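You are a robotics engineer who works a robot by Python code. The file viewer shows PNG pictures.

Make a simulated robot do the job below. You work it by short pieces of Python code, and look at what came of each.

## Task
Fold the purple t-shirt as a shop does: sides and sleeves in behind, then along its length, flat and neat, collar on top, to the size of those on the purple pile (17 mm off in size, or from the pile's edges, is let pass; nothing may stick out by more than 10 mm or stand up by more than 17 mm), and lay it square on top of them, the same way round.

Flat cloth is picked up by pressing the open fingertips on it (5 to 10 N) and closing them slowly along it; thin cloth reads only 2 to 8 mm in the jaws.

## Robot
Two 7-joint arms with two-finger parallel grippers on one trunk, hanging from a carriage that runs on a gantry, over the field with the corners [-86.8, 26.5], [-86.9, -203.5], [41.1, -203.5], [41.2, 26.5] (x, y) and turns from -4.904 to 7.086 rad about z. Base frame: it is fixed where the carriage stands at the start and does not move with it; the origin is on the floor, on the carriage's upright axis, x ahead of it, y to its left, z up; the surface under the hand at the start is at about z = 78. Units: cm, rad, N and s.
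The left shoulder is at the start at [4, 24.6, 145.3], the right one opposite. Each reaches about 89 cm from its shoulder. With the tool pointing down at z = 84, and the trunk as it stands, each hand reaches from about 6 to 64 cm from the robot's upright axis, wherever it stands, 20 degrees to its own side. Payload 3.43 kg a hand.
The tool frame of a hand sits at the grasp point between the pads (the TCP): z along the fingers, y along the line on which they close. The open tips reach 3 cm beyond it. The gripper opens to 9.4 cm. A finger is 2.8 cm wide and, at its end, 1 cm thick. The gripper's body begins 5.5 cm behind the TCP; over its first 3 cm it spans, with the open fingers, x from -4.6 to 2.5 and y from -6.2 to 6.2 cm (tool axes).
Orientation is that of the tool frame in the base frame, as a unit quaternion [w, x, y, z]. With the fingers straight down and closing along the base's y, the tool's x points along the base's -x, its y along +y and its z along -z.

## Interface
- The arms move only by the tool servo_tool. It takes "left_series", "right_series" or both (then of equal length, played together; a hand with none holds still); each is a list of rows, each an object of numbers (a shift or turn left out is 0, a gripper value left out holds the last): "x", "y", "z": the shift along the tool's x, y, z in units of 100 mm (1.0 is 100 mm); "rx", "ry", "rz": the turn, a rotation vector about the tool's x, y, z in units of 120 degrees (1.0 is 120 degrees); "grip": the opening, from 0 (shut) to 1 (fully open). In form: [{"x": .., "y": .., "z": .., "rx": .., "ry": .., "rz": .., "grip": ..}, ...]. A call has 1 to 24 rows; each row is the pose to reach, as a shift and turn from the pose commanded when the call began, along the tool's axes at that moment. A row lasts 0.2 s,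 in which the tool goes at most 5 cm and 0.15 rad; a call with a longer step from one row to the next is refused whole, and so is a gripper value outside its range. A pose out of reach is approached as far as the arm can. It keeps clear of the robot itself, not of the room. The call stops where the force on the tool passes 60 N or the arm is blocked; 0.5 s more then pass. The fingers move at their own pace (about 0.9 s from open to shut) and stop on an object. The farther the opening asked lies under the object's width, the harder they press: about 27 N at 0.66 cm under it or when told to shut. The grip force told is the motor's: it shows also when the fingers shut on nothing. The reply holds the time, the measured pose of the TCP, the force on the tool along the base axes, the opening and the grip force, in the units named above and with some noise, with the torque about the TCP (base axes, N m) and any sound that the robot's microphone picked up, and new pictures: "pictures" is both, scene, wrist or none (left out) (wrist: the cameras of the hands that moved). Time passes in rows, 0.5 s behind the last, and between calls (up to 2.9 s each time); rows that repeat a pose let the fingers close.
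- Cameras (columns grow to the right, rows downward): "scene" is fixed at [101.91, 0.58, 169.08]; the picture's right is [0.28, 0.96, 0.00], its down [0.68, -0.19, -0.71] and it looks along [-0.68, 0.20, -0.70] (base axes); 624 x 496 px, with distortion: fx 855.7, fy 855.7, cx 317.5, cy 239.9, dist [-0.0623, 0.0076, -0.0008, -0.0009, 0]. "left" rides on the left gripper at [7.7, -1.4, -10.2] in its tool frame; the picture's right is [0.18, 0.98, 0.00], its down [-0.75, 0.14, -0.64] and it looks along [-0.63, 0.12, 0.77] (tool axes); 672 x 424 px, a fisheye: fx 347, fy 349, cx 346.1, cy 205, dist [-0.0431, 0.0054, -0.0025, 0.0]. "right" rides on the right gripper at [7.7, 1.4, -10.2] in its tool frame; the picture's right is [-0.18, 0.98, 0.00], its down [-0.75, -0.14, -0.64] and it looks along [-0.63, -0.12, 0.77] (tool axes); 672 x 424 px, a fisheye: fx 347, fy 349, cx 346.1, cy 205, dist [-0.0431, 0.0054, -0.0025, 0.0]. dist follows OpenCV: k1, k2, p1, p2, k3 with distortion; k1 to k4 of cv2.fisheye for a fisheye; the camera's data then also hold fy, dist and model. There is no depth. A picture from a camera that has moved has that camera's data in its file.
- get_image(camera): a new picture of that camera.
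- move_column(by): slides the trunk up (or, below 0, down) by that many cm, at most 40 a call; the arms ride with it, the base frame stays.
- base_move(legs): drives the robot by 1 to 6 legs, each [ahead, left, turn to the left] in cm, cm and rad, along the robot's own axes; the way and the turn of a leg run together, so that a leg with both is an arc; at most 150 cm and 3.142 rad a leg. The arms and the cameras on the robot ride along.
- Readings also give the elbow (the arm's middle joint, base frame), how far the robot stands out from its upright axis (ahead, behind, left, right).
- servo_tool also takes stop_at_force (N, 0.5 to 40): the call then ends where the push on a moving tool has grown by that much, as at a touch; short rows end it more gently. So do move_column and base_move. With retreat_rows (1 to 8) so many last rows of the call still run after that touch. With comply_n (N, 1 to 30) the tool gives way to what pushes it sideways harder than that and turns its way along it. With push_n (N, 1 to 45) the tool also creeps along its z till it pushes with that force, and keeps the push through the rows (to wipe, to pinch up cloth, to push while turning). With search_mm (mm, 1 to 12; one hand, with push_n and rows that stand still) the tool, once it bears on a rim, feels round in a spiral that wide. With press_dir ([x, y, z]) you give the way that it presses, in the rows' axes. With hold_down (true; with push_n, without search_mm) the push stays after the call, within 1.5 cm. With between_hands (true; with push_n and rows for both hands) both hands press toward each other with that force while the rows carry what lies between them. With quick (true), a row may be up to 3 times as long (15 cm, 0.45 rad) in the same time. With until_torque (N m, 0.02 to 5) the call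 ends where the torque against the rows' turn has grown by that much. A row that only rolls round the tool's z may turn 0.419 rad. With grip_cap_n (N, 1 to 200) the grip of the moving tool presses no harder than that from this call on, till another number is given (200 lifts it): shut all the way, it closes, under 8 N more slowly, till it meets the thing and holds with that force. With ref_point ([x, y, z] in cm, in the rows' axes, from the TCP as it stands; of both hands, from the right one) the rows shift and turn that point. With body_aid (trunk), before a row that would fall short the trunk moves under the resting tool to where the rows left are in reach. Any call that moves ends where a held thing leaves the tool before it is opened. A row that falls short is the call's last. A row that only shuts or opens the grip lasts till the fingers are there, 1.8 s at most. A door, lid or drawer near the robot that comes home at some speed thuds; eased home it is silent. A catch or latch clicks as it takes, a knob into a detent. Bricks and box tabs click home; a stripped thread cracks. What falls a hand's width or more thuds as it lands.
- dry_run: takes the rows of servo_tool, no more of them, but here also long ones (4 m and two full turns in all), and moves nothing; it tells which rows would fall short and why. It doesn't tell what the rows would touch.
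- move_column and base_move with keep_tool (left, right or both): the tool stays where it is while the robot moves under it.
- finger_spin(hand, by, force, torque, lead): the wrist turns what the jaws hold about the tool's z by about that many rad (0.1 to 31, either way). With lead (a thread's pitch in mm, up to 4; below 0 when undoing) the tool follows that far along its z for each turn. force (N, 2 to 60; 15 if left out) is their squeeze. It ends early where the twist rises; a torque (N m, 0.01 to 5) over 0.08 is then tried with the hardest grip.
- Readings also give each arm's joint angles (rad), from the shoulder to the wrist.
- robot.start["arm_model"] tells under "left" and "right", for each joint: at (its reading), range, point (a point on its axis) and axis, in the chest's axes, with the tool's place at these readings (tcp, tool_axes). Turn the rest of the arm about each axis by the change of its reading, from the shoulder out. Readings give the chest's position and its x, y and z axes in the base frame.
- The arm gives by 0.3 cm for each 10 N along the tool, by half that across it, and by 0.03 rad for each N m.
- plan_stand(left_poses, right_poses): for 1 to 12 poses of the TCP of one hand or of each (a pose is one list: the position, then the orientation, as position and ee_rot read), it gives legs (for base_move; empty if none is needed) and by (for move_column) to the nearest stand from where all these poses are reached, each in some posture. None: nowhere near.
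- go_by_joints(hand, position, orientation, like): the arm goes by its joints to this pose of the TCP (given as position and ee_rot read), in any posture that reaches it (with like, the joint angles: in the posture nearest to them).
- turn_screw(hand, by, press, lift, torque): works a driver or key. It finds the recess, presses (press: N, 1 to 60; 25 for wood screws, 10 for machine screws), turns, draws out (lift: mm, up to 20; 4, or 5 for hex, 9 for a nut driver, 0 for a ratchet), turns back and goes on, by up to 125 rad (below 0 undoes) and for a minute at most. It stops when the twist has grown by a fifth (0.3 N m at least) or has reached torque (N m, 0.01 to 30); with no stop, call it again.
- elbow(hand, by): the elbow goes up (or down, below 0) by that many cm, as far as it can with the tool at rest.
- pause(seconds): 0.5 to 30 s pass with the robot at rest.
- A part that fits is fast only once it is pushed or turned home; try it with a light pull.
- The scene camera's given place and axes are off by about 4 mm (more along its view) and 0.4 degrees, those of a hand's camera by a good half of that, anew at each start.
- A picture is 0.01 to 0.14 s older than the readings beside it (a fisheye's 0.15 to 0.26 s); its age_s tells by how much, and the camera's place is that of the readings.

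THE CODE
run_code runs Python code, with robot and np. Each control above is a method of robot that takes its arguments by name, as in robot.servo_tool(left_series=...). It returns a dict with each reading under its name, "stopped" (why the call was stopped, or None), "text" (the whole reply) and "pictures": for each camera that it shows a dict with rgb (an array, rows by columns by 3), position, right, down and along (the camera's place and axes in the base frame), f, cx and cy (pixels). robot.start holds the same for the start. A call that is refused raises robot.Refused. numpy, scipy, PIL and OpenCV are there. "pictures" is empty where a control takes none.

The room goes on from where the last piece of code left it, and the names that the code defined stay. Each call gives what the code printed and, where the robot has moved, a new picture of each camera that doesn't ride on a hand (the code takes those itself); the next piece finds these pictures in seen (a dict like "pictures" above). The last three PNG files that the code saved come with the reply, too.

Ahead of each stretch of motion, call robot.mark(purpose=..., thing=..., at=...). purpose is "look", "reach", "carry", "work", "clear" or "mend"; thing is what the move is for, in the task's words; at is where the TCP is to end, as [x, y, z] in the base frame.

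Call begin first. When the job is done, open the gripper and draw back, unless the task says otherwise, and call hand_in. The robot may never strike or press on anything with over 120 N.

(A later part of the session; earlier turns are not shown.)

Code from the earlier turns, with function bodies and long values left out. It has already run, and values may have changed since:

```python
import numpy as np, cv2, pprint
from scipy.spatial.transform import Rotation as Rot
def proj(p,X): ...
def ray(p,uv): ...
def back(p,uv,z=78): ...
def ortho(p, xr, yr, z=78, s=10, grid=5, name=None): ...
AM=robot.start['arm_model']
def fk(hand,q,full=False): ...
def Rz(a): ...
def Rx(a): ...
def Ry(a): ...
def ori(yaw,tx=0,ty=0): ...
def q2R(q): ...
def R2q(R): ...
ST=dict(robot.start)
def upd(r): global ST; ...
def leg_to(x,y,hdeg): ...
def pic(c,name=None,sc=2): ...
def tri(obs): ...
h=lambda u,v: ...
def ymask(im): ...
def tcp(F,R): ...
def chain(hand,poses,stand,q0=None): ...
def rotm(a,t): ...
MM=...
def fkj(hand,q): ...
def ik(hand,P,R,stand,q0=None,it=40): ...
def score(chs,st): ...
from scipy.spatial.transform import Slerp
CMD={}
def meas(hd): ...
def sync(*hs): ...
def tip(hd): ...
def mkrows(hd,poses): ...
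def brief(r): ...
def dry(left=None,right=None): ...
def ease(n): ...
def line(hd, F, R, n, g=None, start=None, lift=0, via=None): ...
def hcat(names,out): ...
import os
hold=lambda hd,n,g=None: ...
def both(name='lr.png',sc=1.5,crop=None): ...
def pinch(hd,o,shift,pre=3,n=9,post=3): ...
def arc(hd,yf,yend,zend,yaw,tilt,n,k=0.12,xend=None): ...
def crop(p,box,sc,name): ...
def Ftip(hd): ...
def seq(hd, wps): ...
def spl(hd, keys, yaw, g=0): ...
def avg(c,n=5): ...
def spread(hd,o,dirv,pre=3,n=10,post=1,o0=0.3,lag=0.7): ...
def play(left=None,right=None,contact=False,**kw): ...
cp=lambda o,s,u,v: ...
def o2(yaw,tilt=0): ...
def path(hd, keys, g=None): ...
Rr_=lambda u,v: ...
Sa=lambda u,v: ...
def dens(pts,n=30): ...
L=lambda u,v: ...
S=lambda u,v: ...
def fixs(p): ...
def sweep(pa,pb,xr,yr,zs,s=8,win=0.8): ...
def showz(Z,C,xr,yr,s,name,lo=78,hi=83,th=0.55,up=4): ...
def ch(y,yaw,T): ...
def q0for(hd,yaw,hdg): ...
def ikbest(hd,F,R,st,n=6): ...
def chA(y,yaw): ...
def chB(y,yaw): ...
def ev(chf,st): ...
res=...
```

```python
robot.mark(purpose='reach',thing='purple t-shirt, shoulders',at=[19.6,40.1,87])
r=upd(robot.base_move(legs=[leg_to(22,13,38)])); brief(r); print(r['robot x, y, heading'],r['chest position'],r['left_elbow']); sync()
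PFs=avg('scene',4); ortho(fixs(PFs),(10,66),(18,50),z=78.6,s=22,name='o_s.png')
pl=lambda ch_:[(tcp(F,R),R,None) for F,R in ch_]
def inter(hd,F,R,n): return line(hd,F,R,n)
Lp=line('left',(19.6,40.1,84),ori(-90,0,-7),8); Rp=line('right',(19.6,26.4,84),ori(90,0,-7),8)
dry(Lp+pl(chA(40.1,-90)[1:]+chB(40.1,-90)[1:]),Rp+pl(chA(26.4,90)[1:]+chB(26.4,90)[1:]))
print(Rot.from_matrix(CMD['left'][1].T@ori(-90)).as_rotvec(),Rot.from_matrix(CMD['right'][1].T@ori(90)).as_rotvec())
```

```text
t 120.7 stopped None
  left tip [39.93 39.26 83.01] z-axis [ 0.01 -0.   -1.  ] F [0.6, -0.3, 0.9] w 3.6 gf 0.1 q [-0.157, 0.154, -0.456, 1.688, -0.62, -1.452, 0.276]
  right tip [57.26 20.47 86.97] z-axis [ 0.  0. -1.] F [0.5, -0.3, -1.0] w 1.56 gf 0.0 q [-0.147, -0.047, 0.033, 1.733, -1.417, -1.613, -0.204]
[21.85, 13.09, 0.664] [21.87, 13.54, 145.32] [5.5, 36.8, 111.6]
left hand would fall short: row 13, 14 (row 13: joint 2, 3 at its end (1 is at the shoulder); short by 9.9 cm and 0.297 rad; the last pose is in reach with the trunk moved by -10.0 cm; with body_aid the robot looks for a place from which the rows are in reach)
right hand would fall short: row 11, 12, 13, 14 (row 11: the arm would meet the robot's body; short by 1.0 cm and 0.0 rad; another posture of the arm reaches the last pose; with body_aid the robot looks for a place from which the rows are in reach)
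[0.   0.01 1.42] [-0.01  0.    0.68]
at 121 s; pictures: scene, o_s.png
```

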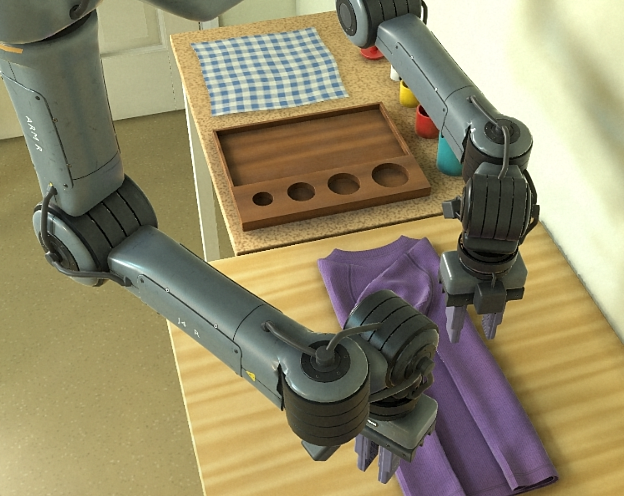

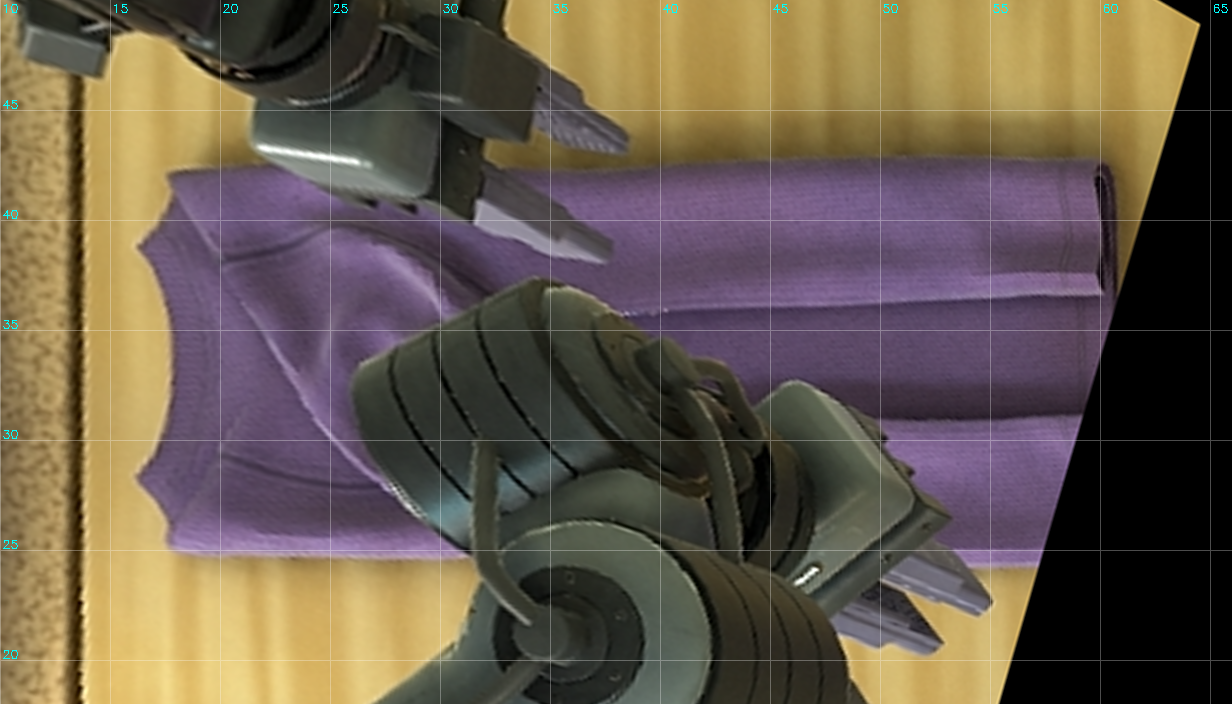

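```python
Lp=line('left',(19.6,40.1,84),ori(-90,0,-7),15,3.4,lift=1.5); Rp=line('right',(19.6,26.4,84),ori(90,0,-7),15,3.4)
dry(Lp,Rp); r=play(Lp,Rp); print(r['left_elbow'],r['right_elbow'])
PGl=avg('left',3); PGr=avg('right',3); PGs=avg('scene',3)
ortho(PGl,(12,34),(22,46),z=78.5,s=30,grid=2,name='a.png'); ortho(PGr,(12,34),(22,46),z=78.5,s=30,grid=2,name='b.png'); hcat(['a.png','b.png'],'ab2.png'); os.remove('a.png'); os.remove('b.png')
_=both(sc=1.2); ortho(fixs(PGs),(10,66),(18,50),z=78.6,s=22,name='o_s.png');
```

```text
every row is in reach
t 124.2 stopped None
  left tip [19.62 40.17 84.07] z-axis [ 0.12 -0.   -0.99] F [1.3, 0.2, 0.2] w 3.3 gf 0.2 q [-0.264, 1.002, -0.949, 2.093, -0.346, -0.958, -0.686]
  right tip [19.65 26.5  83.96] z-axis [ 0.12 -0.   -0.99] F [0.0, -0.3, -1.3] w 3.35 gf 0.1 q [0.091, 0.019, -1.599, 1.525, -0.311, -1.583, 1.005]
  > left joints allow a turn about the tool's z of: [2.618, -4.014]
  > right joints allow a turn about the tool's z of: [3.491, -2.094]
[-9.8, 54.5, 125.1] [41.1, 0.5, 111.5]
at 124 s; pictures: scene, ab2.png, lr.png, o_s.png
```

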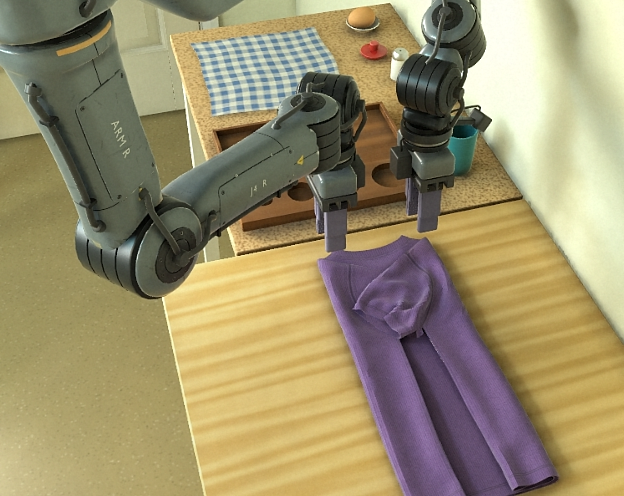

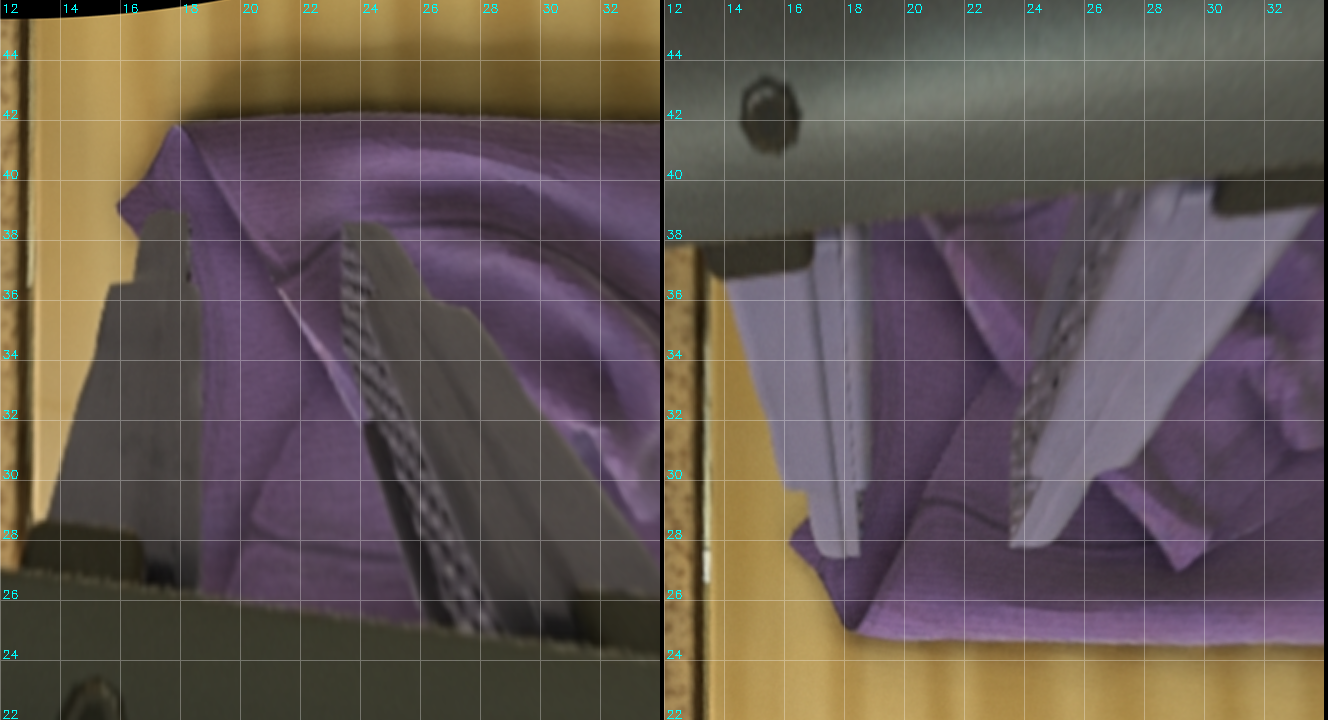

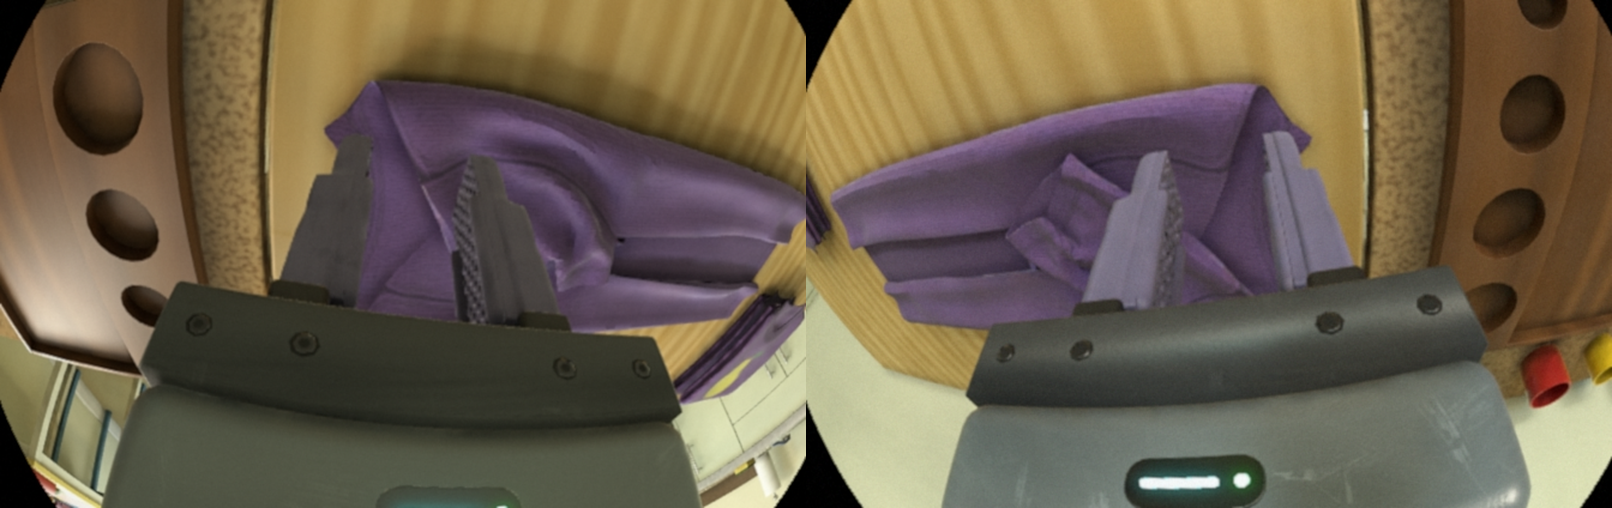

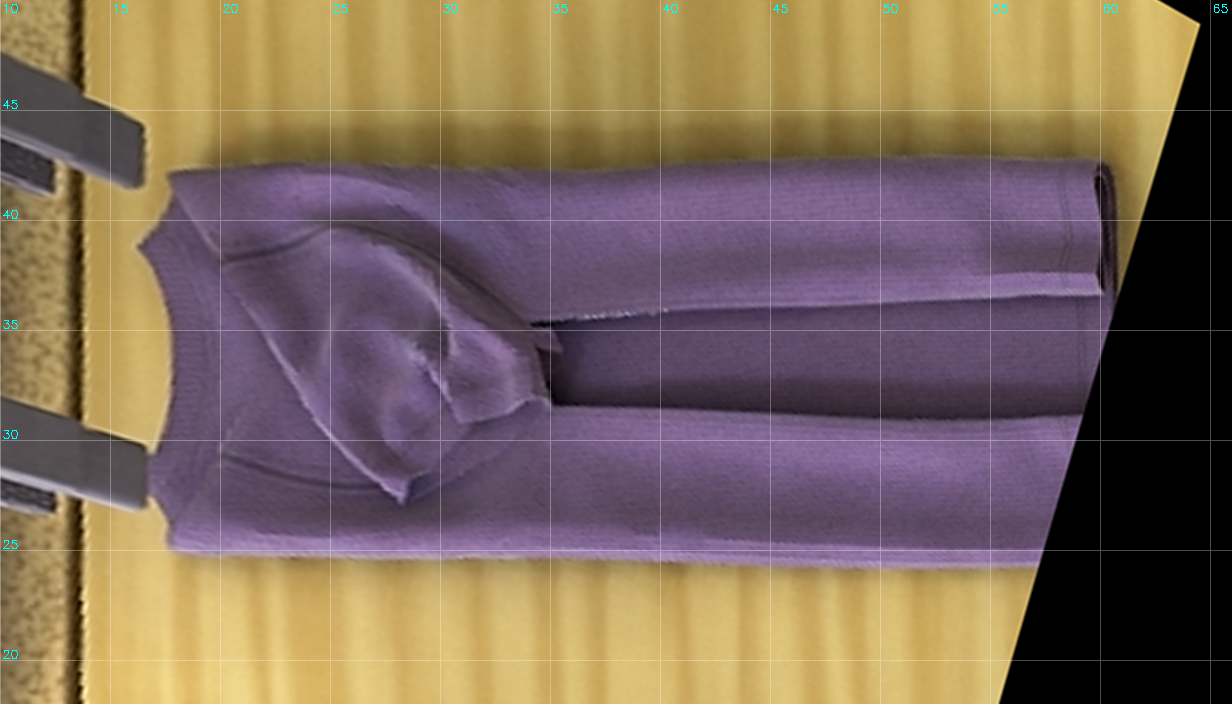

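```python
def stand_now():
    c=ST['chest position']; a=ST['chest axes']; return (c[0],c[1],np.degrees(np.arctan2(a[1][0],a[0][0]))*(1 if np.sign(a[1][0])==np.sign(np.sin(ST['robot x, y, heading'][2])) else -1),c[2])
st=stand_now(); print(st,ST['stands out'])
q=np.array(ST['left_joint angles']); 
for sgn in (1,-1):
    qq=q.copy()
    for k in range(31):
        p,A,pts,J=fkj('left',qq); n=np.linalg.svd(J)[2][-1]; n=n*np.sign(n[1])*sgn
        if k%6==0: print(sgn,qq,(pts@Rz(st[2]).T+[st[0],st[1],st[3]])[3])
        qq=qq+0.03*n
```

```text
(21.89, 13.56, np.float64(38.198094673660115), 145.32) [26.0, 9.0, 60.0, 31.0]
1 [-0.26  1.   -0.95  2.09 -0.35 -0.96 -0.69] [ -9.79  54.54 125.16]
1 [-0.16  1.03 -1.08  2.09 -0.33 -0.95 -0.62] [ -8.59  56.14 125.62]
1 [-0.05  1.06 -1.2   2.09 -0.32 -0.94 -0.56] [ -7.38  57.54 126.05]
1 [ 0.06  1.07 -1.33  2.09 -0.31 -0.94 -0.51] [ -6.15  58.78 126.47]
1 [ 0.18  1.08 -1.46  2.09 -0.3  -0.93 -0.46] [ -4.89  59.9  126.87]
1 [ 0.21  1.08 -1.51  2.09 -0.29 -0.93 -0.44] [ -4.46  60.26 127.01]
-1 [-0.26  1.   -0.95  2.09 -0.35 -0.96 -0.69] [ -9.79  54.54 125.16]
-1 [-0.37  0.96 -0.82  2.09 -0.36 -0.97 -0.76] [-10.99  52.72 124.72]
-1 [-0.46  0.91 -0.7   2.09 -0.37 -0.98 -0.83] [-12.14  50.62 124.26]
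-1 [-0.55  0.85 -0.59  2.09 -0.38 -0.99 -0.92] [-13.2   48.2  123.78]
-1 [-0.63  0.78 -0.48  2.09 -0.38 -1.   -1.02] [-14.09  45.45 123.3 ]
-1 [-0.69  0.69 -0.39  2.09 -0.39 -1.02 -1.12] [-14.73  42.42 122.83]
at 124 s; pictures: none, as the robot has not moved
```

```python
robot.mark(purpose='reach',thing='purple t-shirt, shoulders (elbow clear of the wall)',at=[19.3,40.1,87])
r=upd(robot.elbow(hand='left',by=-2.5)); brief(r); print(r['left_elbow']); sync()
```

```text
t 125.5 stopped None
  left tip [19.58 40.09 84.06] z-axis [ 0.12  0.   -0.99] F [1.0, 1.0, 0.4] w 3.3 gf 0.0 q [-0.663, 0.724, -0.435, 2.093, -0.38, -1.014, -1.082]
  right tip [19.63 26.48 83.97] z-axis [ 0.12 -0.   -0.99] F [-0.7, -0.6, -1.6] w 3.35 gf 0.0 q [0.091, 0.021, -1.599, 1.527, -0.311, -1.583, 1.004]
[-14.4, 43.6, 122.9]
at 126 s; pictures: scene
```

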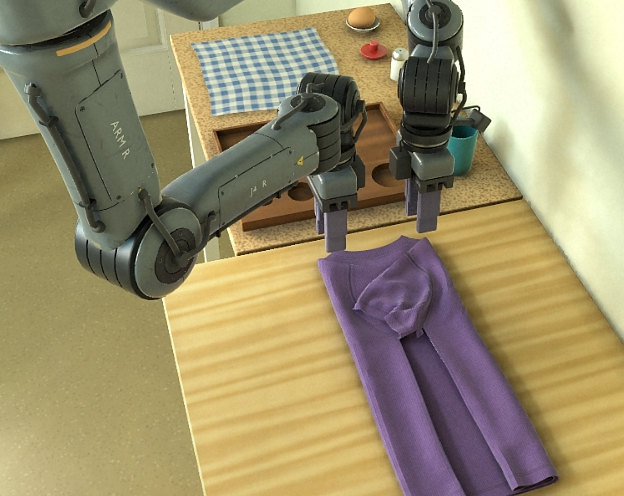

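```python
robot.mark(purpose='reach',thing='purple t-shirt, shoulders',at=[19.4,40.1,81.5])
r=play(line('left',(19.65,40.1,79.1),ori(-90,0,-5.5),5,3.4),line('right',(19.8,26.8,79.1),ori(90,0,-5.5),5,3.4))
r=play(hold('left',7,3.4),hold('right',7,3.4),push_n=7); print(r['left_elbow'])
_=both(sc=2.5,crop=(190,20,480,280))
```

```text
t 127.0 stopped None
  left tip [19.7  40.11 79.09] z-axis [ 0.1   0.01 -1.  ] F [0.5, -0.2, 1.7] w 3.3 gf 0.0 q [-0.571, 0.677, -0.539, 1.918, -0.272, -0.962, -1.173]
  right tip [19.8  26.77 79.15] z-axis [ 0.1   0.   -0.99] F [-1.7, 0.6, -1.3] w 3.35 gf 0.0 q [0.119, -0.005, -1.632, 1.365, -0.281, -1.422, 1.005]
  > left joints allow a turn about the tool's z of: [3.142, -2.269]
  > right joints allow a turn about the tool's z of: [2.967, -1.396]
t 128.7 stopped None
  left tip [19.7  40.14 78.55] z-axis [ 0.1  0.  -1. ] F [0.7, -1.7, 5.3] w 3.3 gf 0.0 q [-0.56, 0.67, -0.546, 1.897, -0.267, -0.951, -1.178]
  right tip [19.8  26.83 78.45] z-axis [ 0.1   0.01 -1.  ] F [0.1, -0.4, 5.5] w 3.35 gf 0.0 q [0.122, -0.012, -1.637, 1.339, -0.276, -1.396, 1.002]
  > left joints allow a turn about the tool's z of: [3.142, -2.269]
  > right joints allow a turn about the tool's z of: [2.793, -1.396]
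[-12.2, 43.3, 120.6]
at 129 s; pictures: scene, lr.png
```

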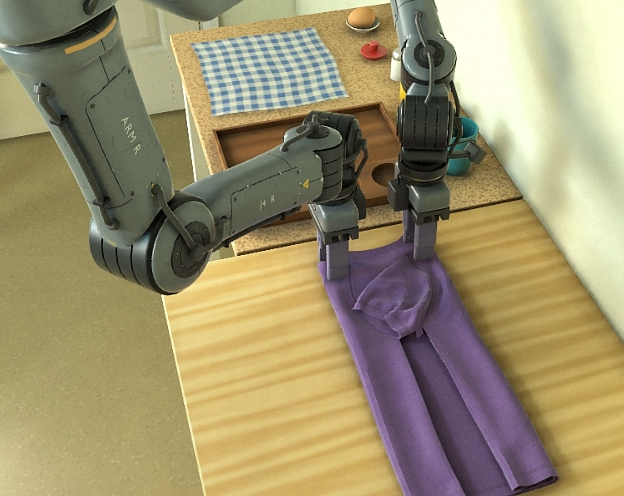

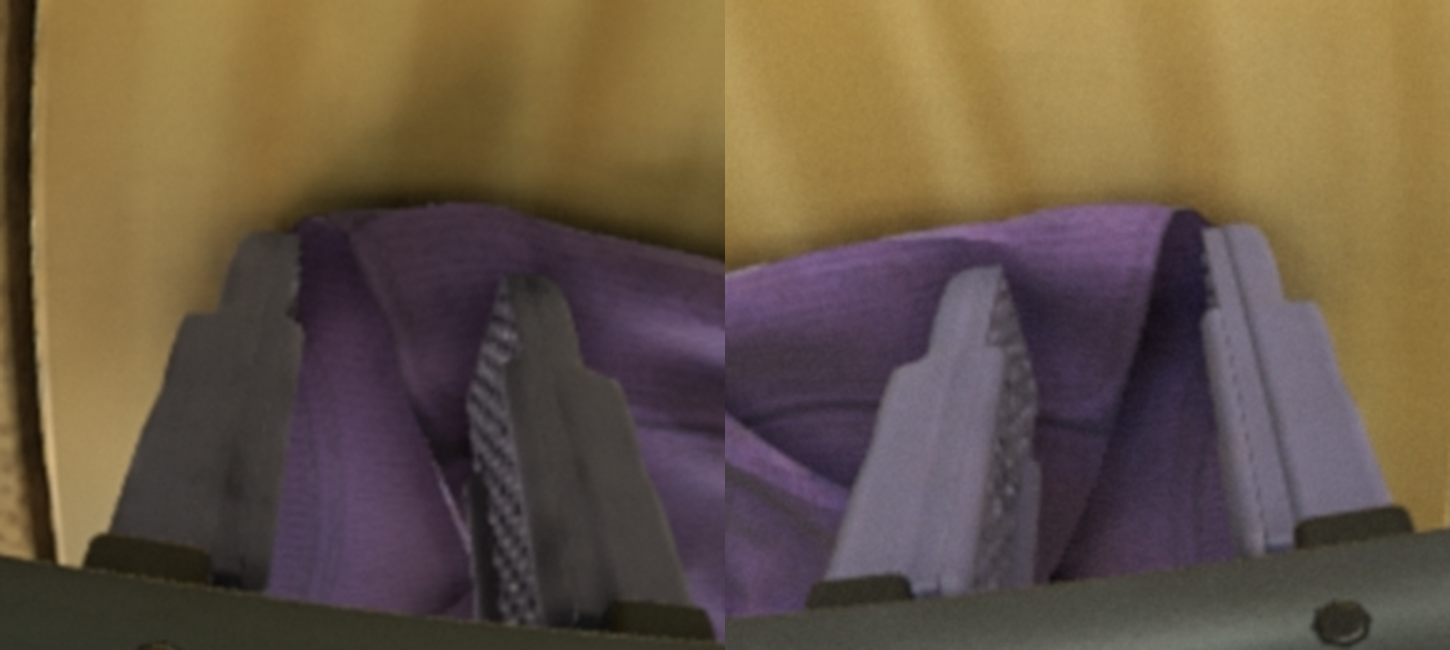

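```python
def pinch2(hd,o,shift,Rend,pre=2,n=9,post=3):
    P,R=CMD[hd]; F=P+3*R[:,2]; out=[(P,R,o)]*pre; sl=Slerp([0,1],Rot.from_matrix([R,Rend]))
    for i in range(1,n+post+1):
        g=max(0,o*(1-i/n)); s=float(np.clip((i-1)/(n-1),0,1)); Rs=sl(s).as_matrix()
        out.append((tcp(F+np.array(shift)*s,Rs),Rs,g))
    return out
robot.mark(purpose='work',thing='purple t-shirt, pinch the shoulders',at=[20.3,40.1,81.5])
r=play(pinch2('left',3.3,(1.2,0,0),ori(-90,0,-11)),pinch2('right',3.35,(1.2,0,0),ori(90,0,-11)),push_n=7)
PHl,PHr=both(sc=2.5,crop=(190,20,480,280)); PHs=avg('scene',3); crop(PHs,(290,190,480,350),6,'c1.png')
```

```text
t 132.1 stopped None
  left tip [20.81 40.15 78.56] z-axis [ 0.19 -0.01 -0.98] F [-2.2, -0.8, 6.4] w 0.31 gf 10.2 q [-0.571, 0.693, -0.564, 1.894, -0.204, -0.838, -1.21]
  right tip [20.83 26.94 78.44] z-axis [ 0.19 -0.01 -0.98] F [-2.3, 0.0, 6.9] w 0.41 gf 9.5 q [0.152, -0.044, -1.696, 1.302, -0.246, -1.459, 1.021]
  > left joints allow a turn about the tool's z of: [2.967, -2.269]
  > right joints allow a turn about the tool's z of: [2.618, -1.222]
at 132 s; pictures: scene, lr.png, c1.png
```

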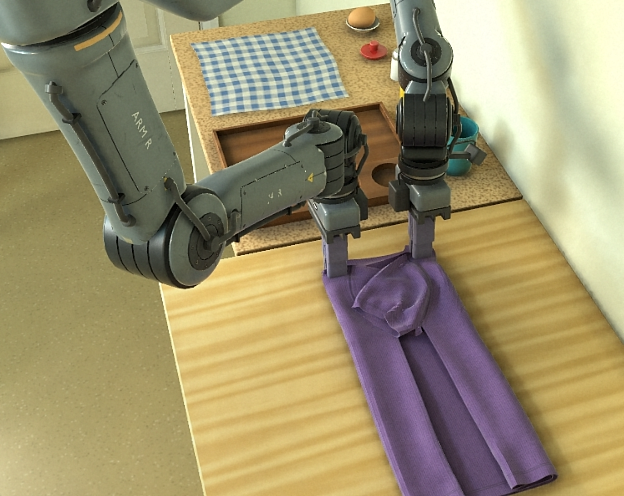

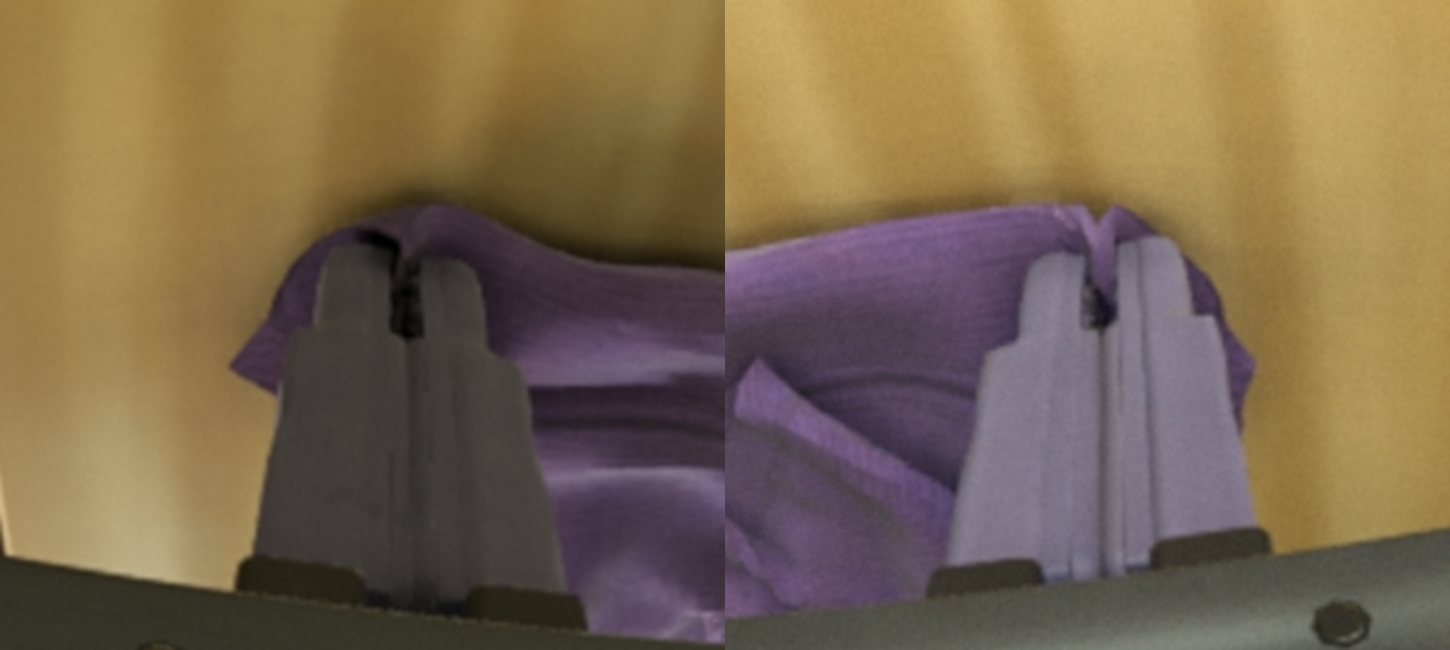

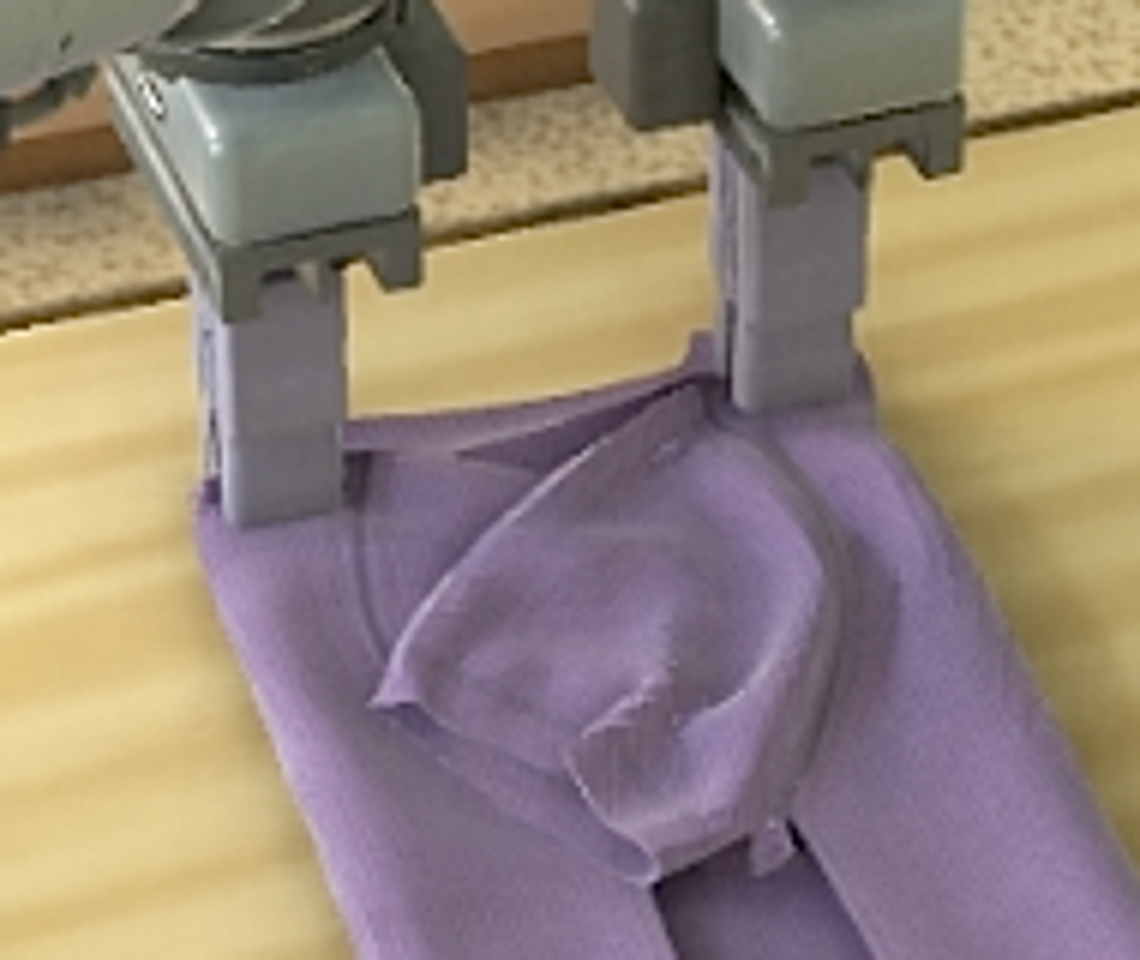

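```python
def upL(sp): return path('left',[(2,(21.3,40.1,80.2),ori(-90,0,-11)),(9,(28.5,40.15,88.2),ori(-90,-sp*.6,-8)),(17,(38.3,40.2,96.4),ori(-90,-sp,0))],g=0)
def upR(sp): return path('right',[(2,(21.3,26.9,80.1),ori(90,0,-11)),(9,(28.5,26.9,88.2),ori(90,sp*.6,-8)),(17,(38.3,26.95,96.4),ori(90,sp,0))],g=0)
for sp in (0,5,10):
    print(sp); dry(upL(sp),upR(sp))
def dn(y,yaw,sp,T): return pl([((42,y,96),ori(yaw,sp,8)),((46,y,92),ori(yaw,sp,T*.45)),((50,y,88),ori(yaw,sp,T*.65)),((54,y,83.5),ori(yaw,sp,T*.85)),((56.7,y,81),ori(yaw,sp*.5,T))])
for sp in (5,10):
  for T in (20,30,40):
    print(sp,T); dry(upL(sp)+dn(40.3,-90,-sp,T),upR(sp)+dn(27.05,90,sp,T))
```

```text
0
right hand would fall short: row 17 (row 17: the arm would meet the robot's body; short by 1.3 cm and 0.017 rad; another posture of the arm reaches the last pose; with body_aid the robot looks for a place from which the rows are in reach)
5
every row is in reach
10
every row is in reach
5 20
left hand would fall short: row 22 (row 22: joint 2, 3 at its end (1 is at the shoulder); short by 3.0 cm and 0.052 rad; the last pose is in reach with the trunk moved by -10.0 cm; with body_aid the robot looks for a place from which the rows are in reach)
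right hand would fall short: row 18, 21, 22 (row 18: the arm would meet the robot's body; short by 0.8 cm and 0.017 rad; another posture of the arm reaches the last pose; with body_aid the robot looks for a place from which the rows are in reach)
5 30
left hand would fall short: row 21, 22 (row 21: joint 2, 3 at its end (1 is at the shoulder); short by 2.3 cm and 0.035 rad; the last pose is in reach with the trunk moved by -10.0 cm; with body_aid the robot looks for a place from which the rows are in reach)
right hand would fall short: row 18, 20, 21, 22 (row 18: the arm would meet the robot's body; short by 0.8 cm and 0.017 rad; another posture of the arm reaches the last pose; with body_aid the robot looks for a place from which the rows are in reach)
5 40
left hand would fall short: row 21, 22 (row 21: joint 2, 3 at its end (1 is at the shoulder); short by 5.0 cm and 0.105 rad; no clear posture reaches the last pose from here; with body_aid the robot looks for a place from which the rows are in reach)
right hand would fall short: row 18, 19, 21, 22 (row 18: the arm would meet the robot's body; short by 0.8 cm and 0.017 rad; another posture of the arm reaches the last pose; with body_aid the robot looks for a place from which the rows are in reach)
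10 20
left hand would fall short: row 22 (row 22: joint 2, 3 at its end (1 is at the shoulder); short by 3.1 cm and 0.087 rad; the last pose is in reach with the trunk moved by -10.0 cm; with body_aid the robot looks for a place from which the rows are in reach)
right hand would fall short: row 21, 22 (row 21: the arm would meet the robot's body; short by 6.2 cm and 0.07 rad; another posture of the arm reaches the last pose; with body_aid the robot looks for a place from which the rows are in reach)
10 30
left hand would fall short: row 21, 22 (row 21: joint 2, 3 at its end (1 is at the shoulder); short by 2.5 cm and 0.035 rad; the last pose is in reach with the trunk moved by -10.0 cm; with body_aid the robot looks for a place from which the rows are in reach)
right hand would fall short: row 21, 22 (row 21: the arm would meet the robot's body; short by 4.2 cm and 0.07 rad; another posture of the arm reaches the last pose; with body_aid the robot looks for a place from which the rows are in reach)
10 40
left hand would fall short: row 21, 22 (row 21: joint 2, 3 at its end (1 is at the shoulder); short by 5.2 cm and 0.105 rad; the last pose is in reach with the trunk moved by -55.0 cm; with body_aid the robot looks for a place from which the rows are in reach)
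right hand would fall short: row 21, 22 (row 21: the arm would meet the robot's body; short by 3.2 cm and 0.07 rad; another posture of the arm reaches the last pose; with body_aid the robot looks for a place from which the rows are in reach)
at 132 s; pictures: scene
```

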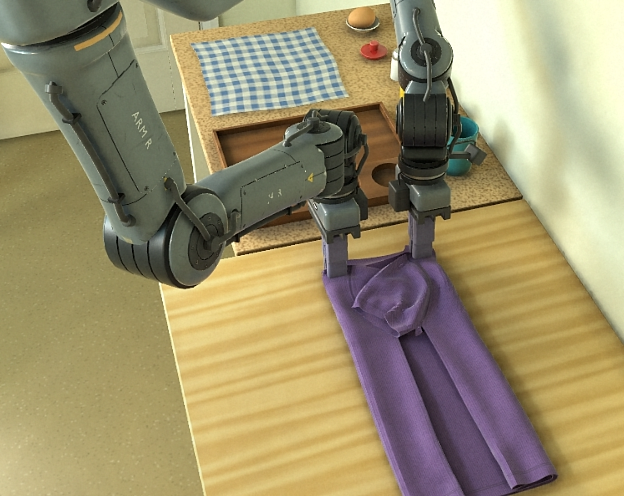

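```python
robot.mark(purpose='work',thing='purple t-shirt, fold it along its length',at=[38.3,40.5,99.4])
r=play(upL(7),upR(7)); print(r['left_elbow'],r['right_elbow'])
PHl,PHr=both(sc=1.2); PHs=avg('scene',3); crop(PHs,(330,170,600,496),3,'c1.png')
toq=lambda ps:[[float(v) for v in p[0]]+[float(v) for v in R2q(p[1])] for p in ps]
print(robot.plan_stand(left_poses=toq(dn(40.3,-90,-7,38)),right_poses=toq(dn(27.05,90,7,38)))['text'])
```

```text
t 135.2 stopped stopped in row 14 (left hand): the arm was blocked (forearm on something outside); the commanded pose is now the measured one
  left tip [32.17 39.75 91.32] z-axis [ 0.1  -0.09 -0.99] F [-0.7, -1.2, 0.1] w 0.28 gf 9.7 q [0.176, 0.679, -0.855, 2.066, -1.464, -0.942, 0.213]
  right tip [32.02 26.62 91.38] z-axis [ 0.1   0.09 -0.99] F [1.4, 0.0, -1.4] w 0.39 gf 8.4 q [0.017, 0.283, -1.265, 1.963, -0.358, -1.653, 0.733]
  > left joints allow a turn about the tool's z of: [3.316, -2.793]
  > right joints allow a turn about the tool's z of: [3.316, -4.363]
  > the left forearm leant on something, up to 54 N
  > stops so far: 1
  > stopped in row 14 (left hand): the arm was blocked (forearm on something outside); the commanded pose is now the measured one
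[3.1, 54.9, 118.3] [45.5, -7.6, 112.0]
legs: [[11.05, -16.6, 0.0]]
by: -10.0
at 136 s; pictures: scene, lr.png, c1.png
```

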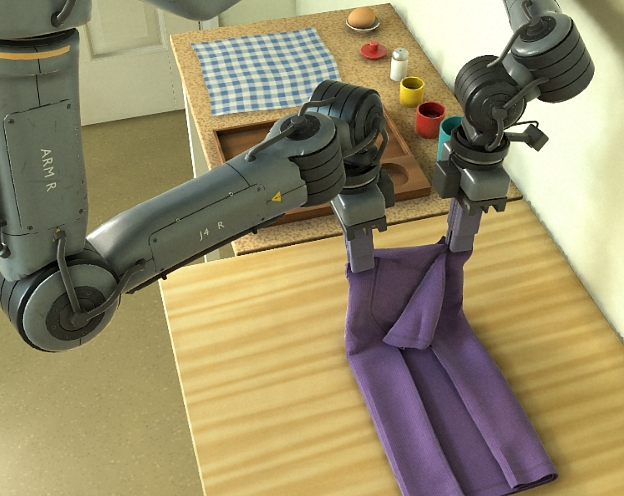

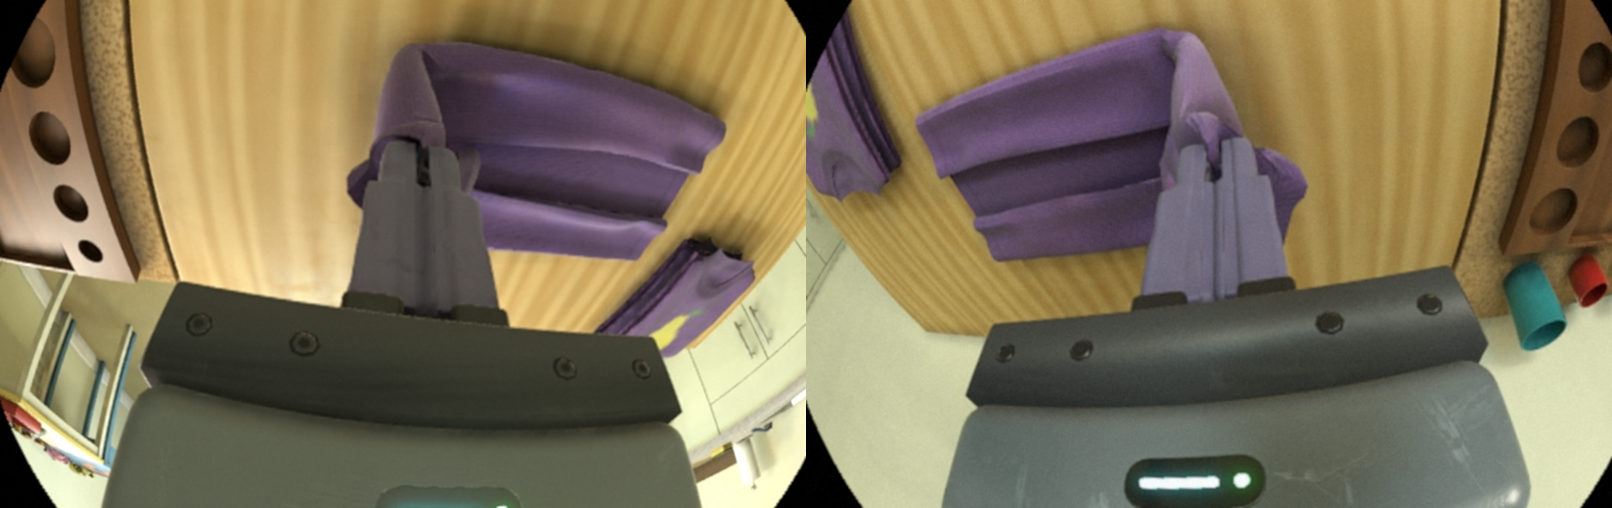

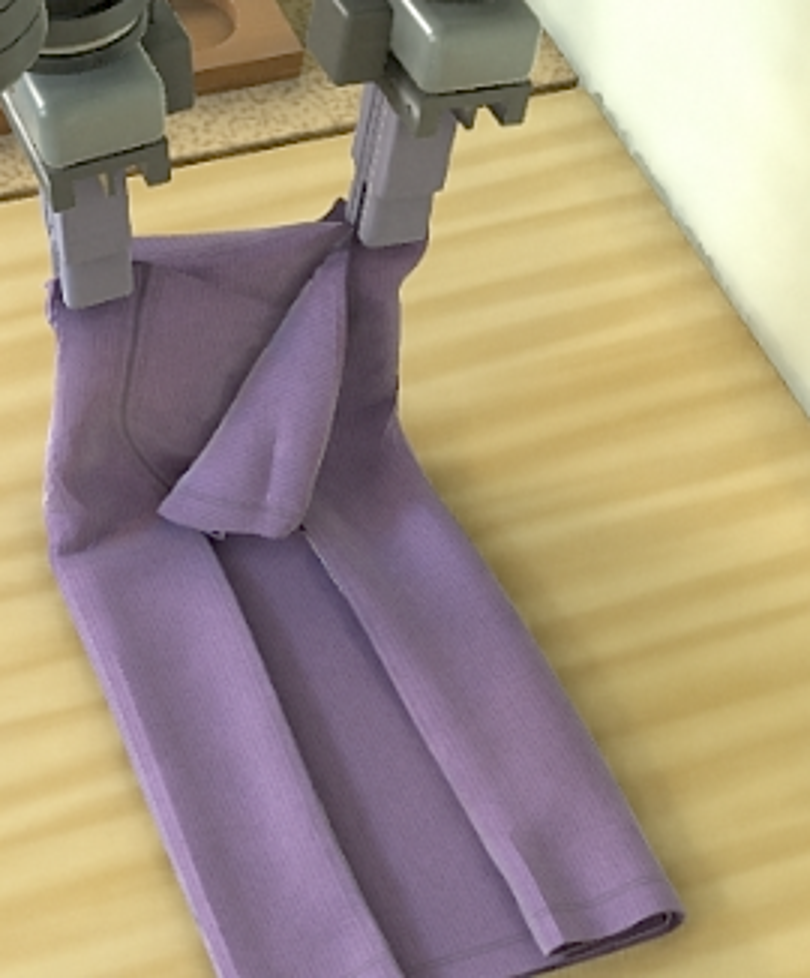

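```python
robot.mark(purpose='mend',thing='robot: left elbow away from the wall, shirt held',at=[31.9,40,94.3])
r=upd(robot.base_move(legs=[leg_to(30,3,42)],keep_tool='both')); brief(r); print(r['robot x, y, heading'],r['chest position'],r['left_elbow'],r['right_elbow']); sync()
PHs=avg('scene',3); crop(PHs,(330,170,600,496),3,'c1.png')
def up2(y,yaw,sp): return pl([((35,y,94),ori(yaw,sp,-3)),((38.3,y,96.4),ori(yaw,sp,0))])
for sp in (7,):
  for T in (25,35):
    print(sp,T); dry(up2(40.2,-90,-sp)+dn(40.3,-90,-sp,T),up2(26.95,90,sp)+dn(27.05,90,sp,T))
```

```text
t 138.8 stopped None
  left tip [32.41 39.73 91.29] z-axis [ 0.1  -0.09 -0.99] F [0.8, -1.1, -0.7] w 0.28 gf 9.8 q [0.07, 0.995, -0.703, 2.075, -1.222, -0.688, -0.166]
  right tip [32.28 26.54 91.39] z-axis [ 0.1   0.09 -0.99] F [-0.4, 1.1, -0.6] w 0.39 gf 8.1 q [0.117, -0.054, -1.353, 1.618, -0.286, -1.669, 0.805]
  > the left forearm leant on something, up to 15 N
  > stops so far: 1
[30.47, 3.17, 0.731] [30.23, 3.31, 145.38] [1.2, 47.1, 125.41] [49.8, -5.6, 112.0]
7 25
left hand would fall short: row 7 (row 7: joint 3 at its end (1 is at the shoulder); short by 2.3 cm and 0.052 rad; another posture of the arm reaches the last pose; with body_aid the robot looks for a place from which the rows are in reach)
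right hand would fall short: row 5, 6, 7 (row 5: the arm would meet the robot's body; short by 3.8 cm and 0.07 rad; another posture of the arm reaches the last pose; with body_aid the robot looks for a place from which the rows are in reach)
7 35
left hand would fall short: row 6, 7 (row 6: joint 3 at its end (1 is at the shoulder); short by 1.6 cm and 0.035 rad; the last pose is in reach with the trunk moved by -15.0 cm; with body_aid the robot looks for a place from which the rows are in reach)
right hand would fall short: row 4, 5, 6, 7 (row 4: the arm would meet the robot's body; short by 1.0 cm and 0.017 rad; another posture of the arm reaches the last pose; with body_aid the robot looks for a place from which the rows are in reach)
at 139 s; pictures: scene, c1.png
```

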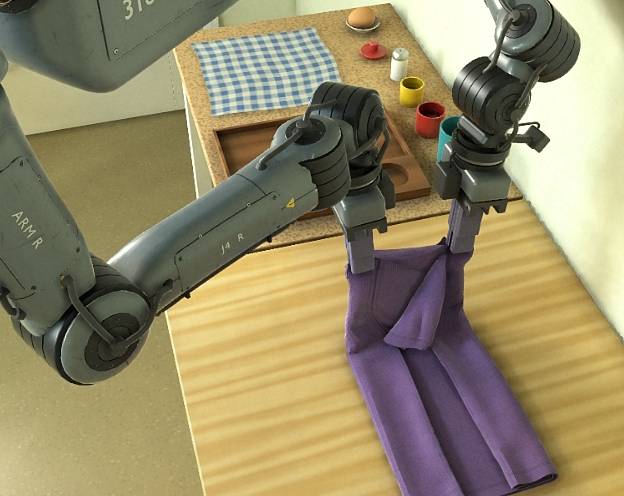

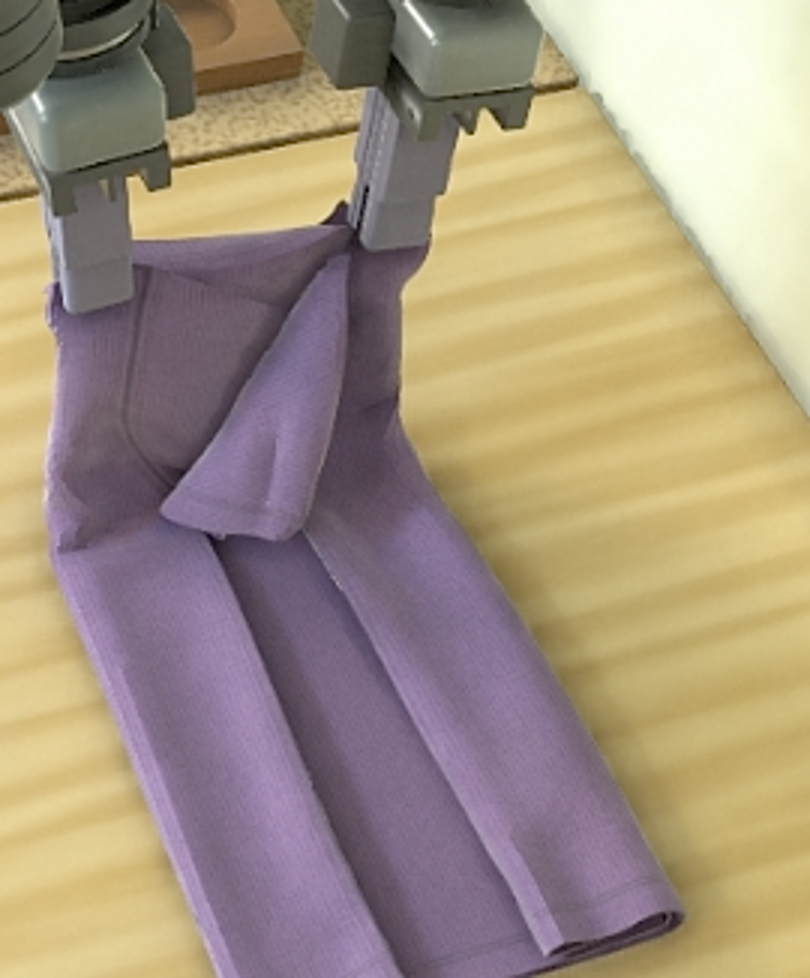

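```python
for sp in (7,15,22):
    print('right alone',sp); dry(right=up2(26.95,90,sp)+dn(27.05,90,sp,35))
for sp in (15,22):
    print('both',sp); dry(up2(40.2,-90,-7)+dn(40.3,-90,-7,35),up2(26.95,90,sp)+dn(27.05,90,sp,35))
st=stand_now()
for hd in ('left','right'):
    p,A,pts,J=fkj(hd,np.array(ST[hd+'_joint angles'])); print(hd,(pts@Rz(st[2]).T+[st[0],st[1],st[3]])[[1,3,4,5]].round(1).tolist())
```

```text
right alone 7
right hand would fall short: row 4, 5, 6, 7 (row 4: the arm would meet the robot's body; short by 1.0 cm and 0.017 rad; another posture of the arm reaches the last pose; with body_aid the robot looks for a place from which the rows are in reach)
right alone 15
right hand would fall short: row 4, 5, 6, 7 (row 4: the arm would meet the robot's body; short by 1.9 cm and 0.035 rad; another posture of the arm reaches the last pose; with body_aid the robot looks for a place from which the rows are in reach)
right alone 22
every row is in reach
both 15
left hand would fall short: row 6, 7 (row 6: joint 3 at its end (1 is at the shoulder); short by 1.6 cm and 0.035 rad; the last pose is in reach with the trunk moved by -15.0 cm; with body_aid the robot looks for a place from which the rows are in reach)
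right hand would fall short: row 4, 5, 6, 7 (row 4: the arm would meet the robot's body; short by 1.9 cm and 0.035 rad; another posture of the arm reaches the last pose; with body_aid the robot looks for a place from which the rows are in reach)
both 22
left hand would fall short: row 6, 7 (row 6: joint 3 at its end (1 is at the shoulder); short by 1.6 cm and 0.035 rad; the last pose is in reach with the trunk moved by -15.0 cm; with body_aid the robot looks for a place from which the rows are in reach)
left [[16.7, 24.3, 145.4], [1.3, 47.1, 125.5], [28.9, 47.2, 118.6], [30.3, 41.8, 113.1]]
right [[49.7, -12.3, 145.4], [49.8, -5.6, 112.0], [35.8, 19.2, 112.5], [30.1, 24.5, 113.2]]
at 139 s; pictures: scene
```

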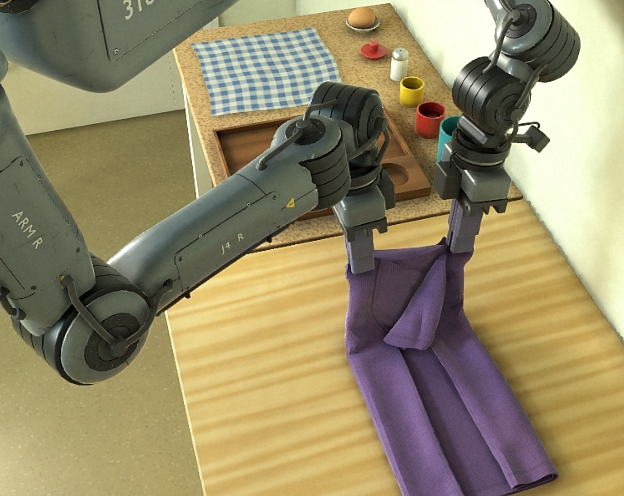

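```python
robot.mark(purpose='work',thing='purple t-shirt, fold it along its length',at=[38.3,40.5,99.4])
r=play(line('left',(38.5,40.2,96.6),ori(-90,-4,0),7,0),line('right',(38.5,26.95,96.6),ori(90,9,0),7,0)); print(r['left_elbow'],r['right_elbow'])
if not r['stopped']:
    r=upd(robot.base_move(legs=[leg_to(40.5,5,45)],keep_tool='both')); brief(r); print(r['robot x, y, heading'],r['chest position'],r['left_elbow'],r['right_elbow']); sync()
PHl,PHr=both(sc=1.2); PHs=avg('scene',3); crop(PHs,(330,170,600,496),3,'c1.png')
for spl_,spr in ((4,9),(4,16)):
  for T in (30,40):
    print(spr,T); dry(dn(40.3,-90,-spl_,T),dn(27.05,90,spr,T))
```

```text
t 141.0 stopped None
  left tip [38.48 40.23 96.54] z-axis [ 0.   -0.07 -1.  ] F [-0.5, -0.4, 0.4] w 0.28 gf 10.0 q [0.742, 0.897, -1.244, 2.063, -1.457, -0.532, 0.311]
  right tip [38.46 26.94 96.61] z-axis [ 0.    0.16 -0.99] F [-0.7, 0.2, -0.1] w 0.39 gf 8.2 q [-0.021, 0.017, -1.063, 1.876, -0.354, -1.707, 0.574]
  > left joints allow a turn about the tool's z of: [3.316, -2.618]
  > right joints allow a turn about the tool's z of: [3.491, -1.92]
  > stops so far: 1
[12.5, 53.7, 128.8] [48.8, -10.1, 111.4]
t 143.4 stopped None
  left tip [38.27 40.12 96.59] z-axis [ 0.   -0.07 -1.  ] F [0.7, 0.9, 0.7] w 0.28 gf 9.8 q [0.613, 1.115, -1.257, 2.258, -1.33, -0.583, 0.204]
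  right tip [38.3  26.89 96.61] z-axis [ 0.    0.16 -0.99] F [-0.6, 2.2, 0.2] w 0.39 gf 8.1 q [0.056, -0.023, -1.356, 1.813, -0.274, -1.719, 0.843]
  > stops so far: 1
[40.39, 5.16, 0.796] [40.12, 5.06, 145.39] [12.3, 53.4, 131.6] [59.5, -4.9, 111.7]
9 30
every row is in reach
9 40
left hand would fall short: row 5 (row 5: joint 3 at its end (1 is at the shoulder); short by 2.4 cm and 0.07 rad; another posture of the arm reaches the last pose; with body_aid the robot looks for a place from which the rows are in reach)
right hand would fall short: row 3, 4, 5 (row 3: the arm would meet the robot's body; short by 5.5 cm and 0.122 rad; another posture of the arm reaches the last pose; with body_aid the robot looks for a place from which the rows are in reach)
16 30
every row is in reach
16 40
left hand would fall short: row 5 (row 5: joint 3 at its end (1 is at the shoulder); short by 2.4 cm and 0.07 rad; another posture of the arm reaches the last pose; with body_aid the robot looks for a place from which the rows are in reach)
at 144 s; pictures: scene, lr.png, c1.png
```

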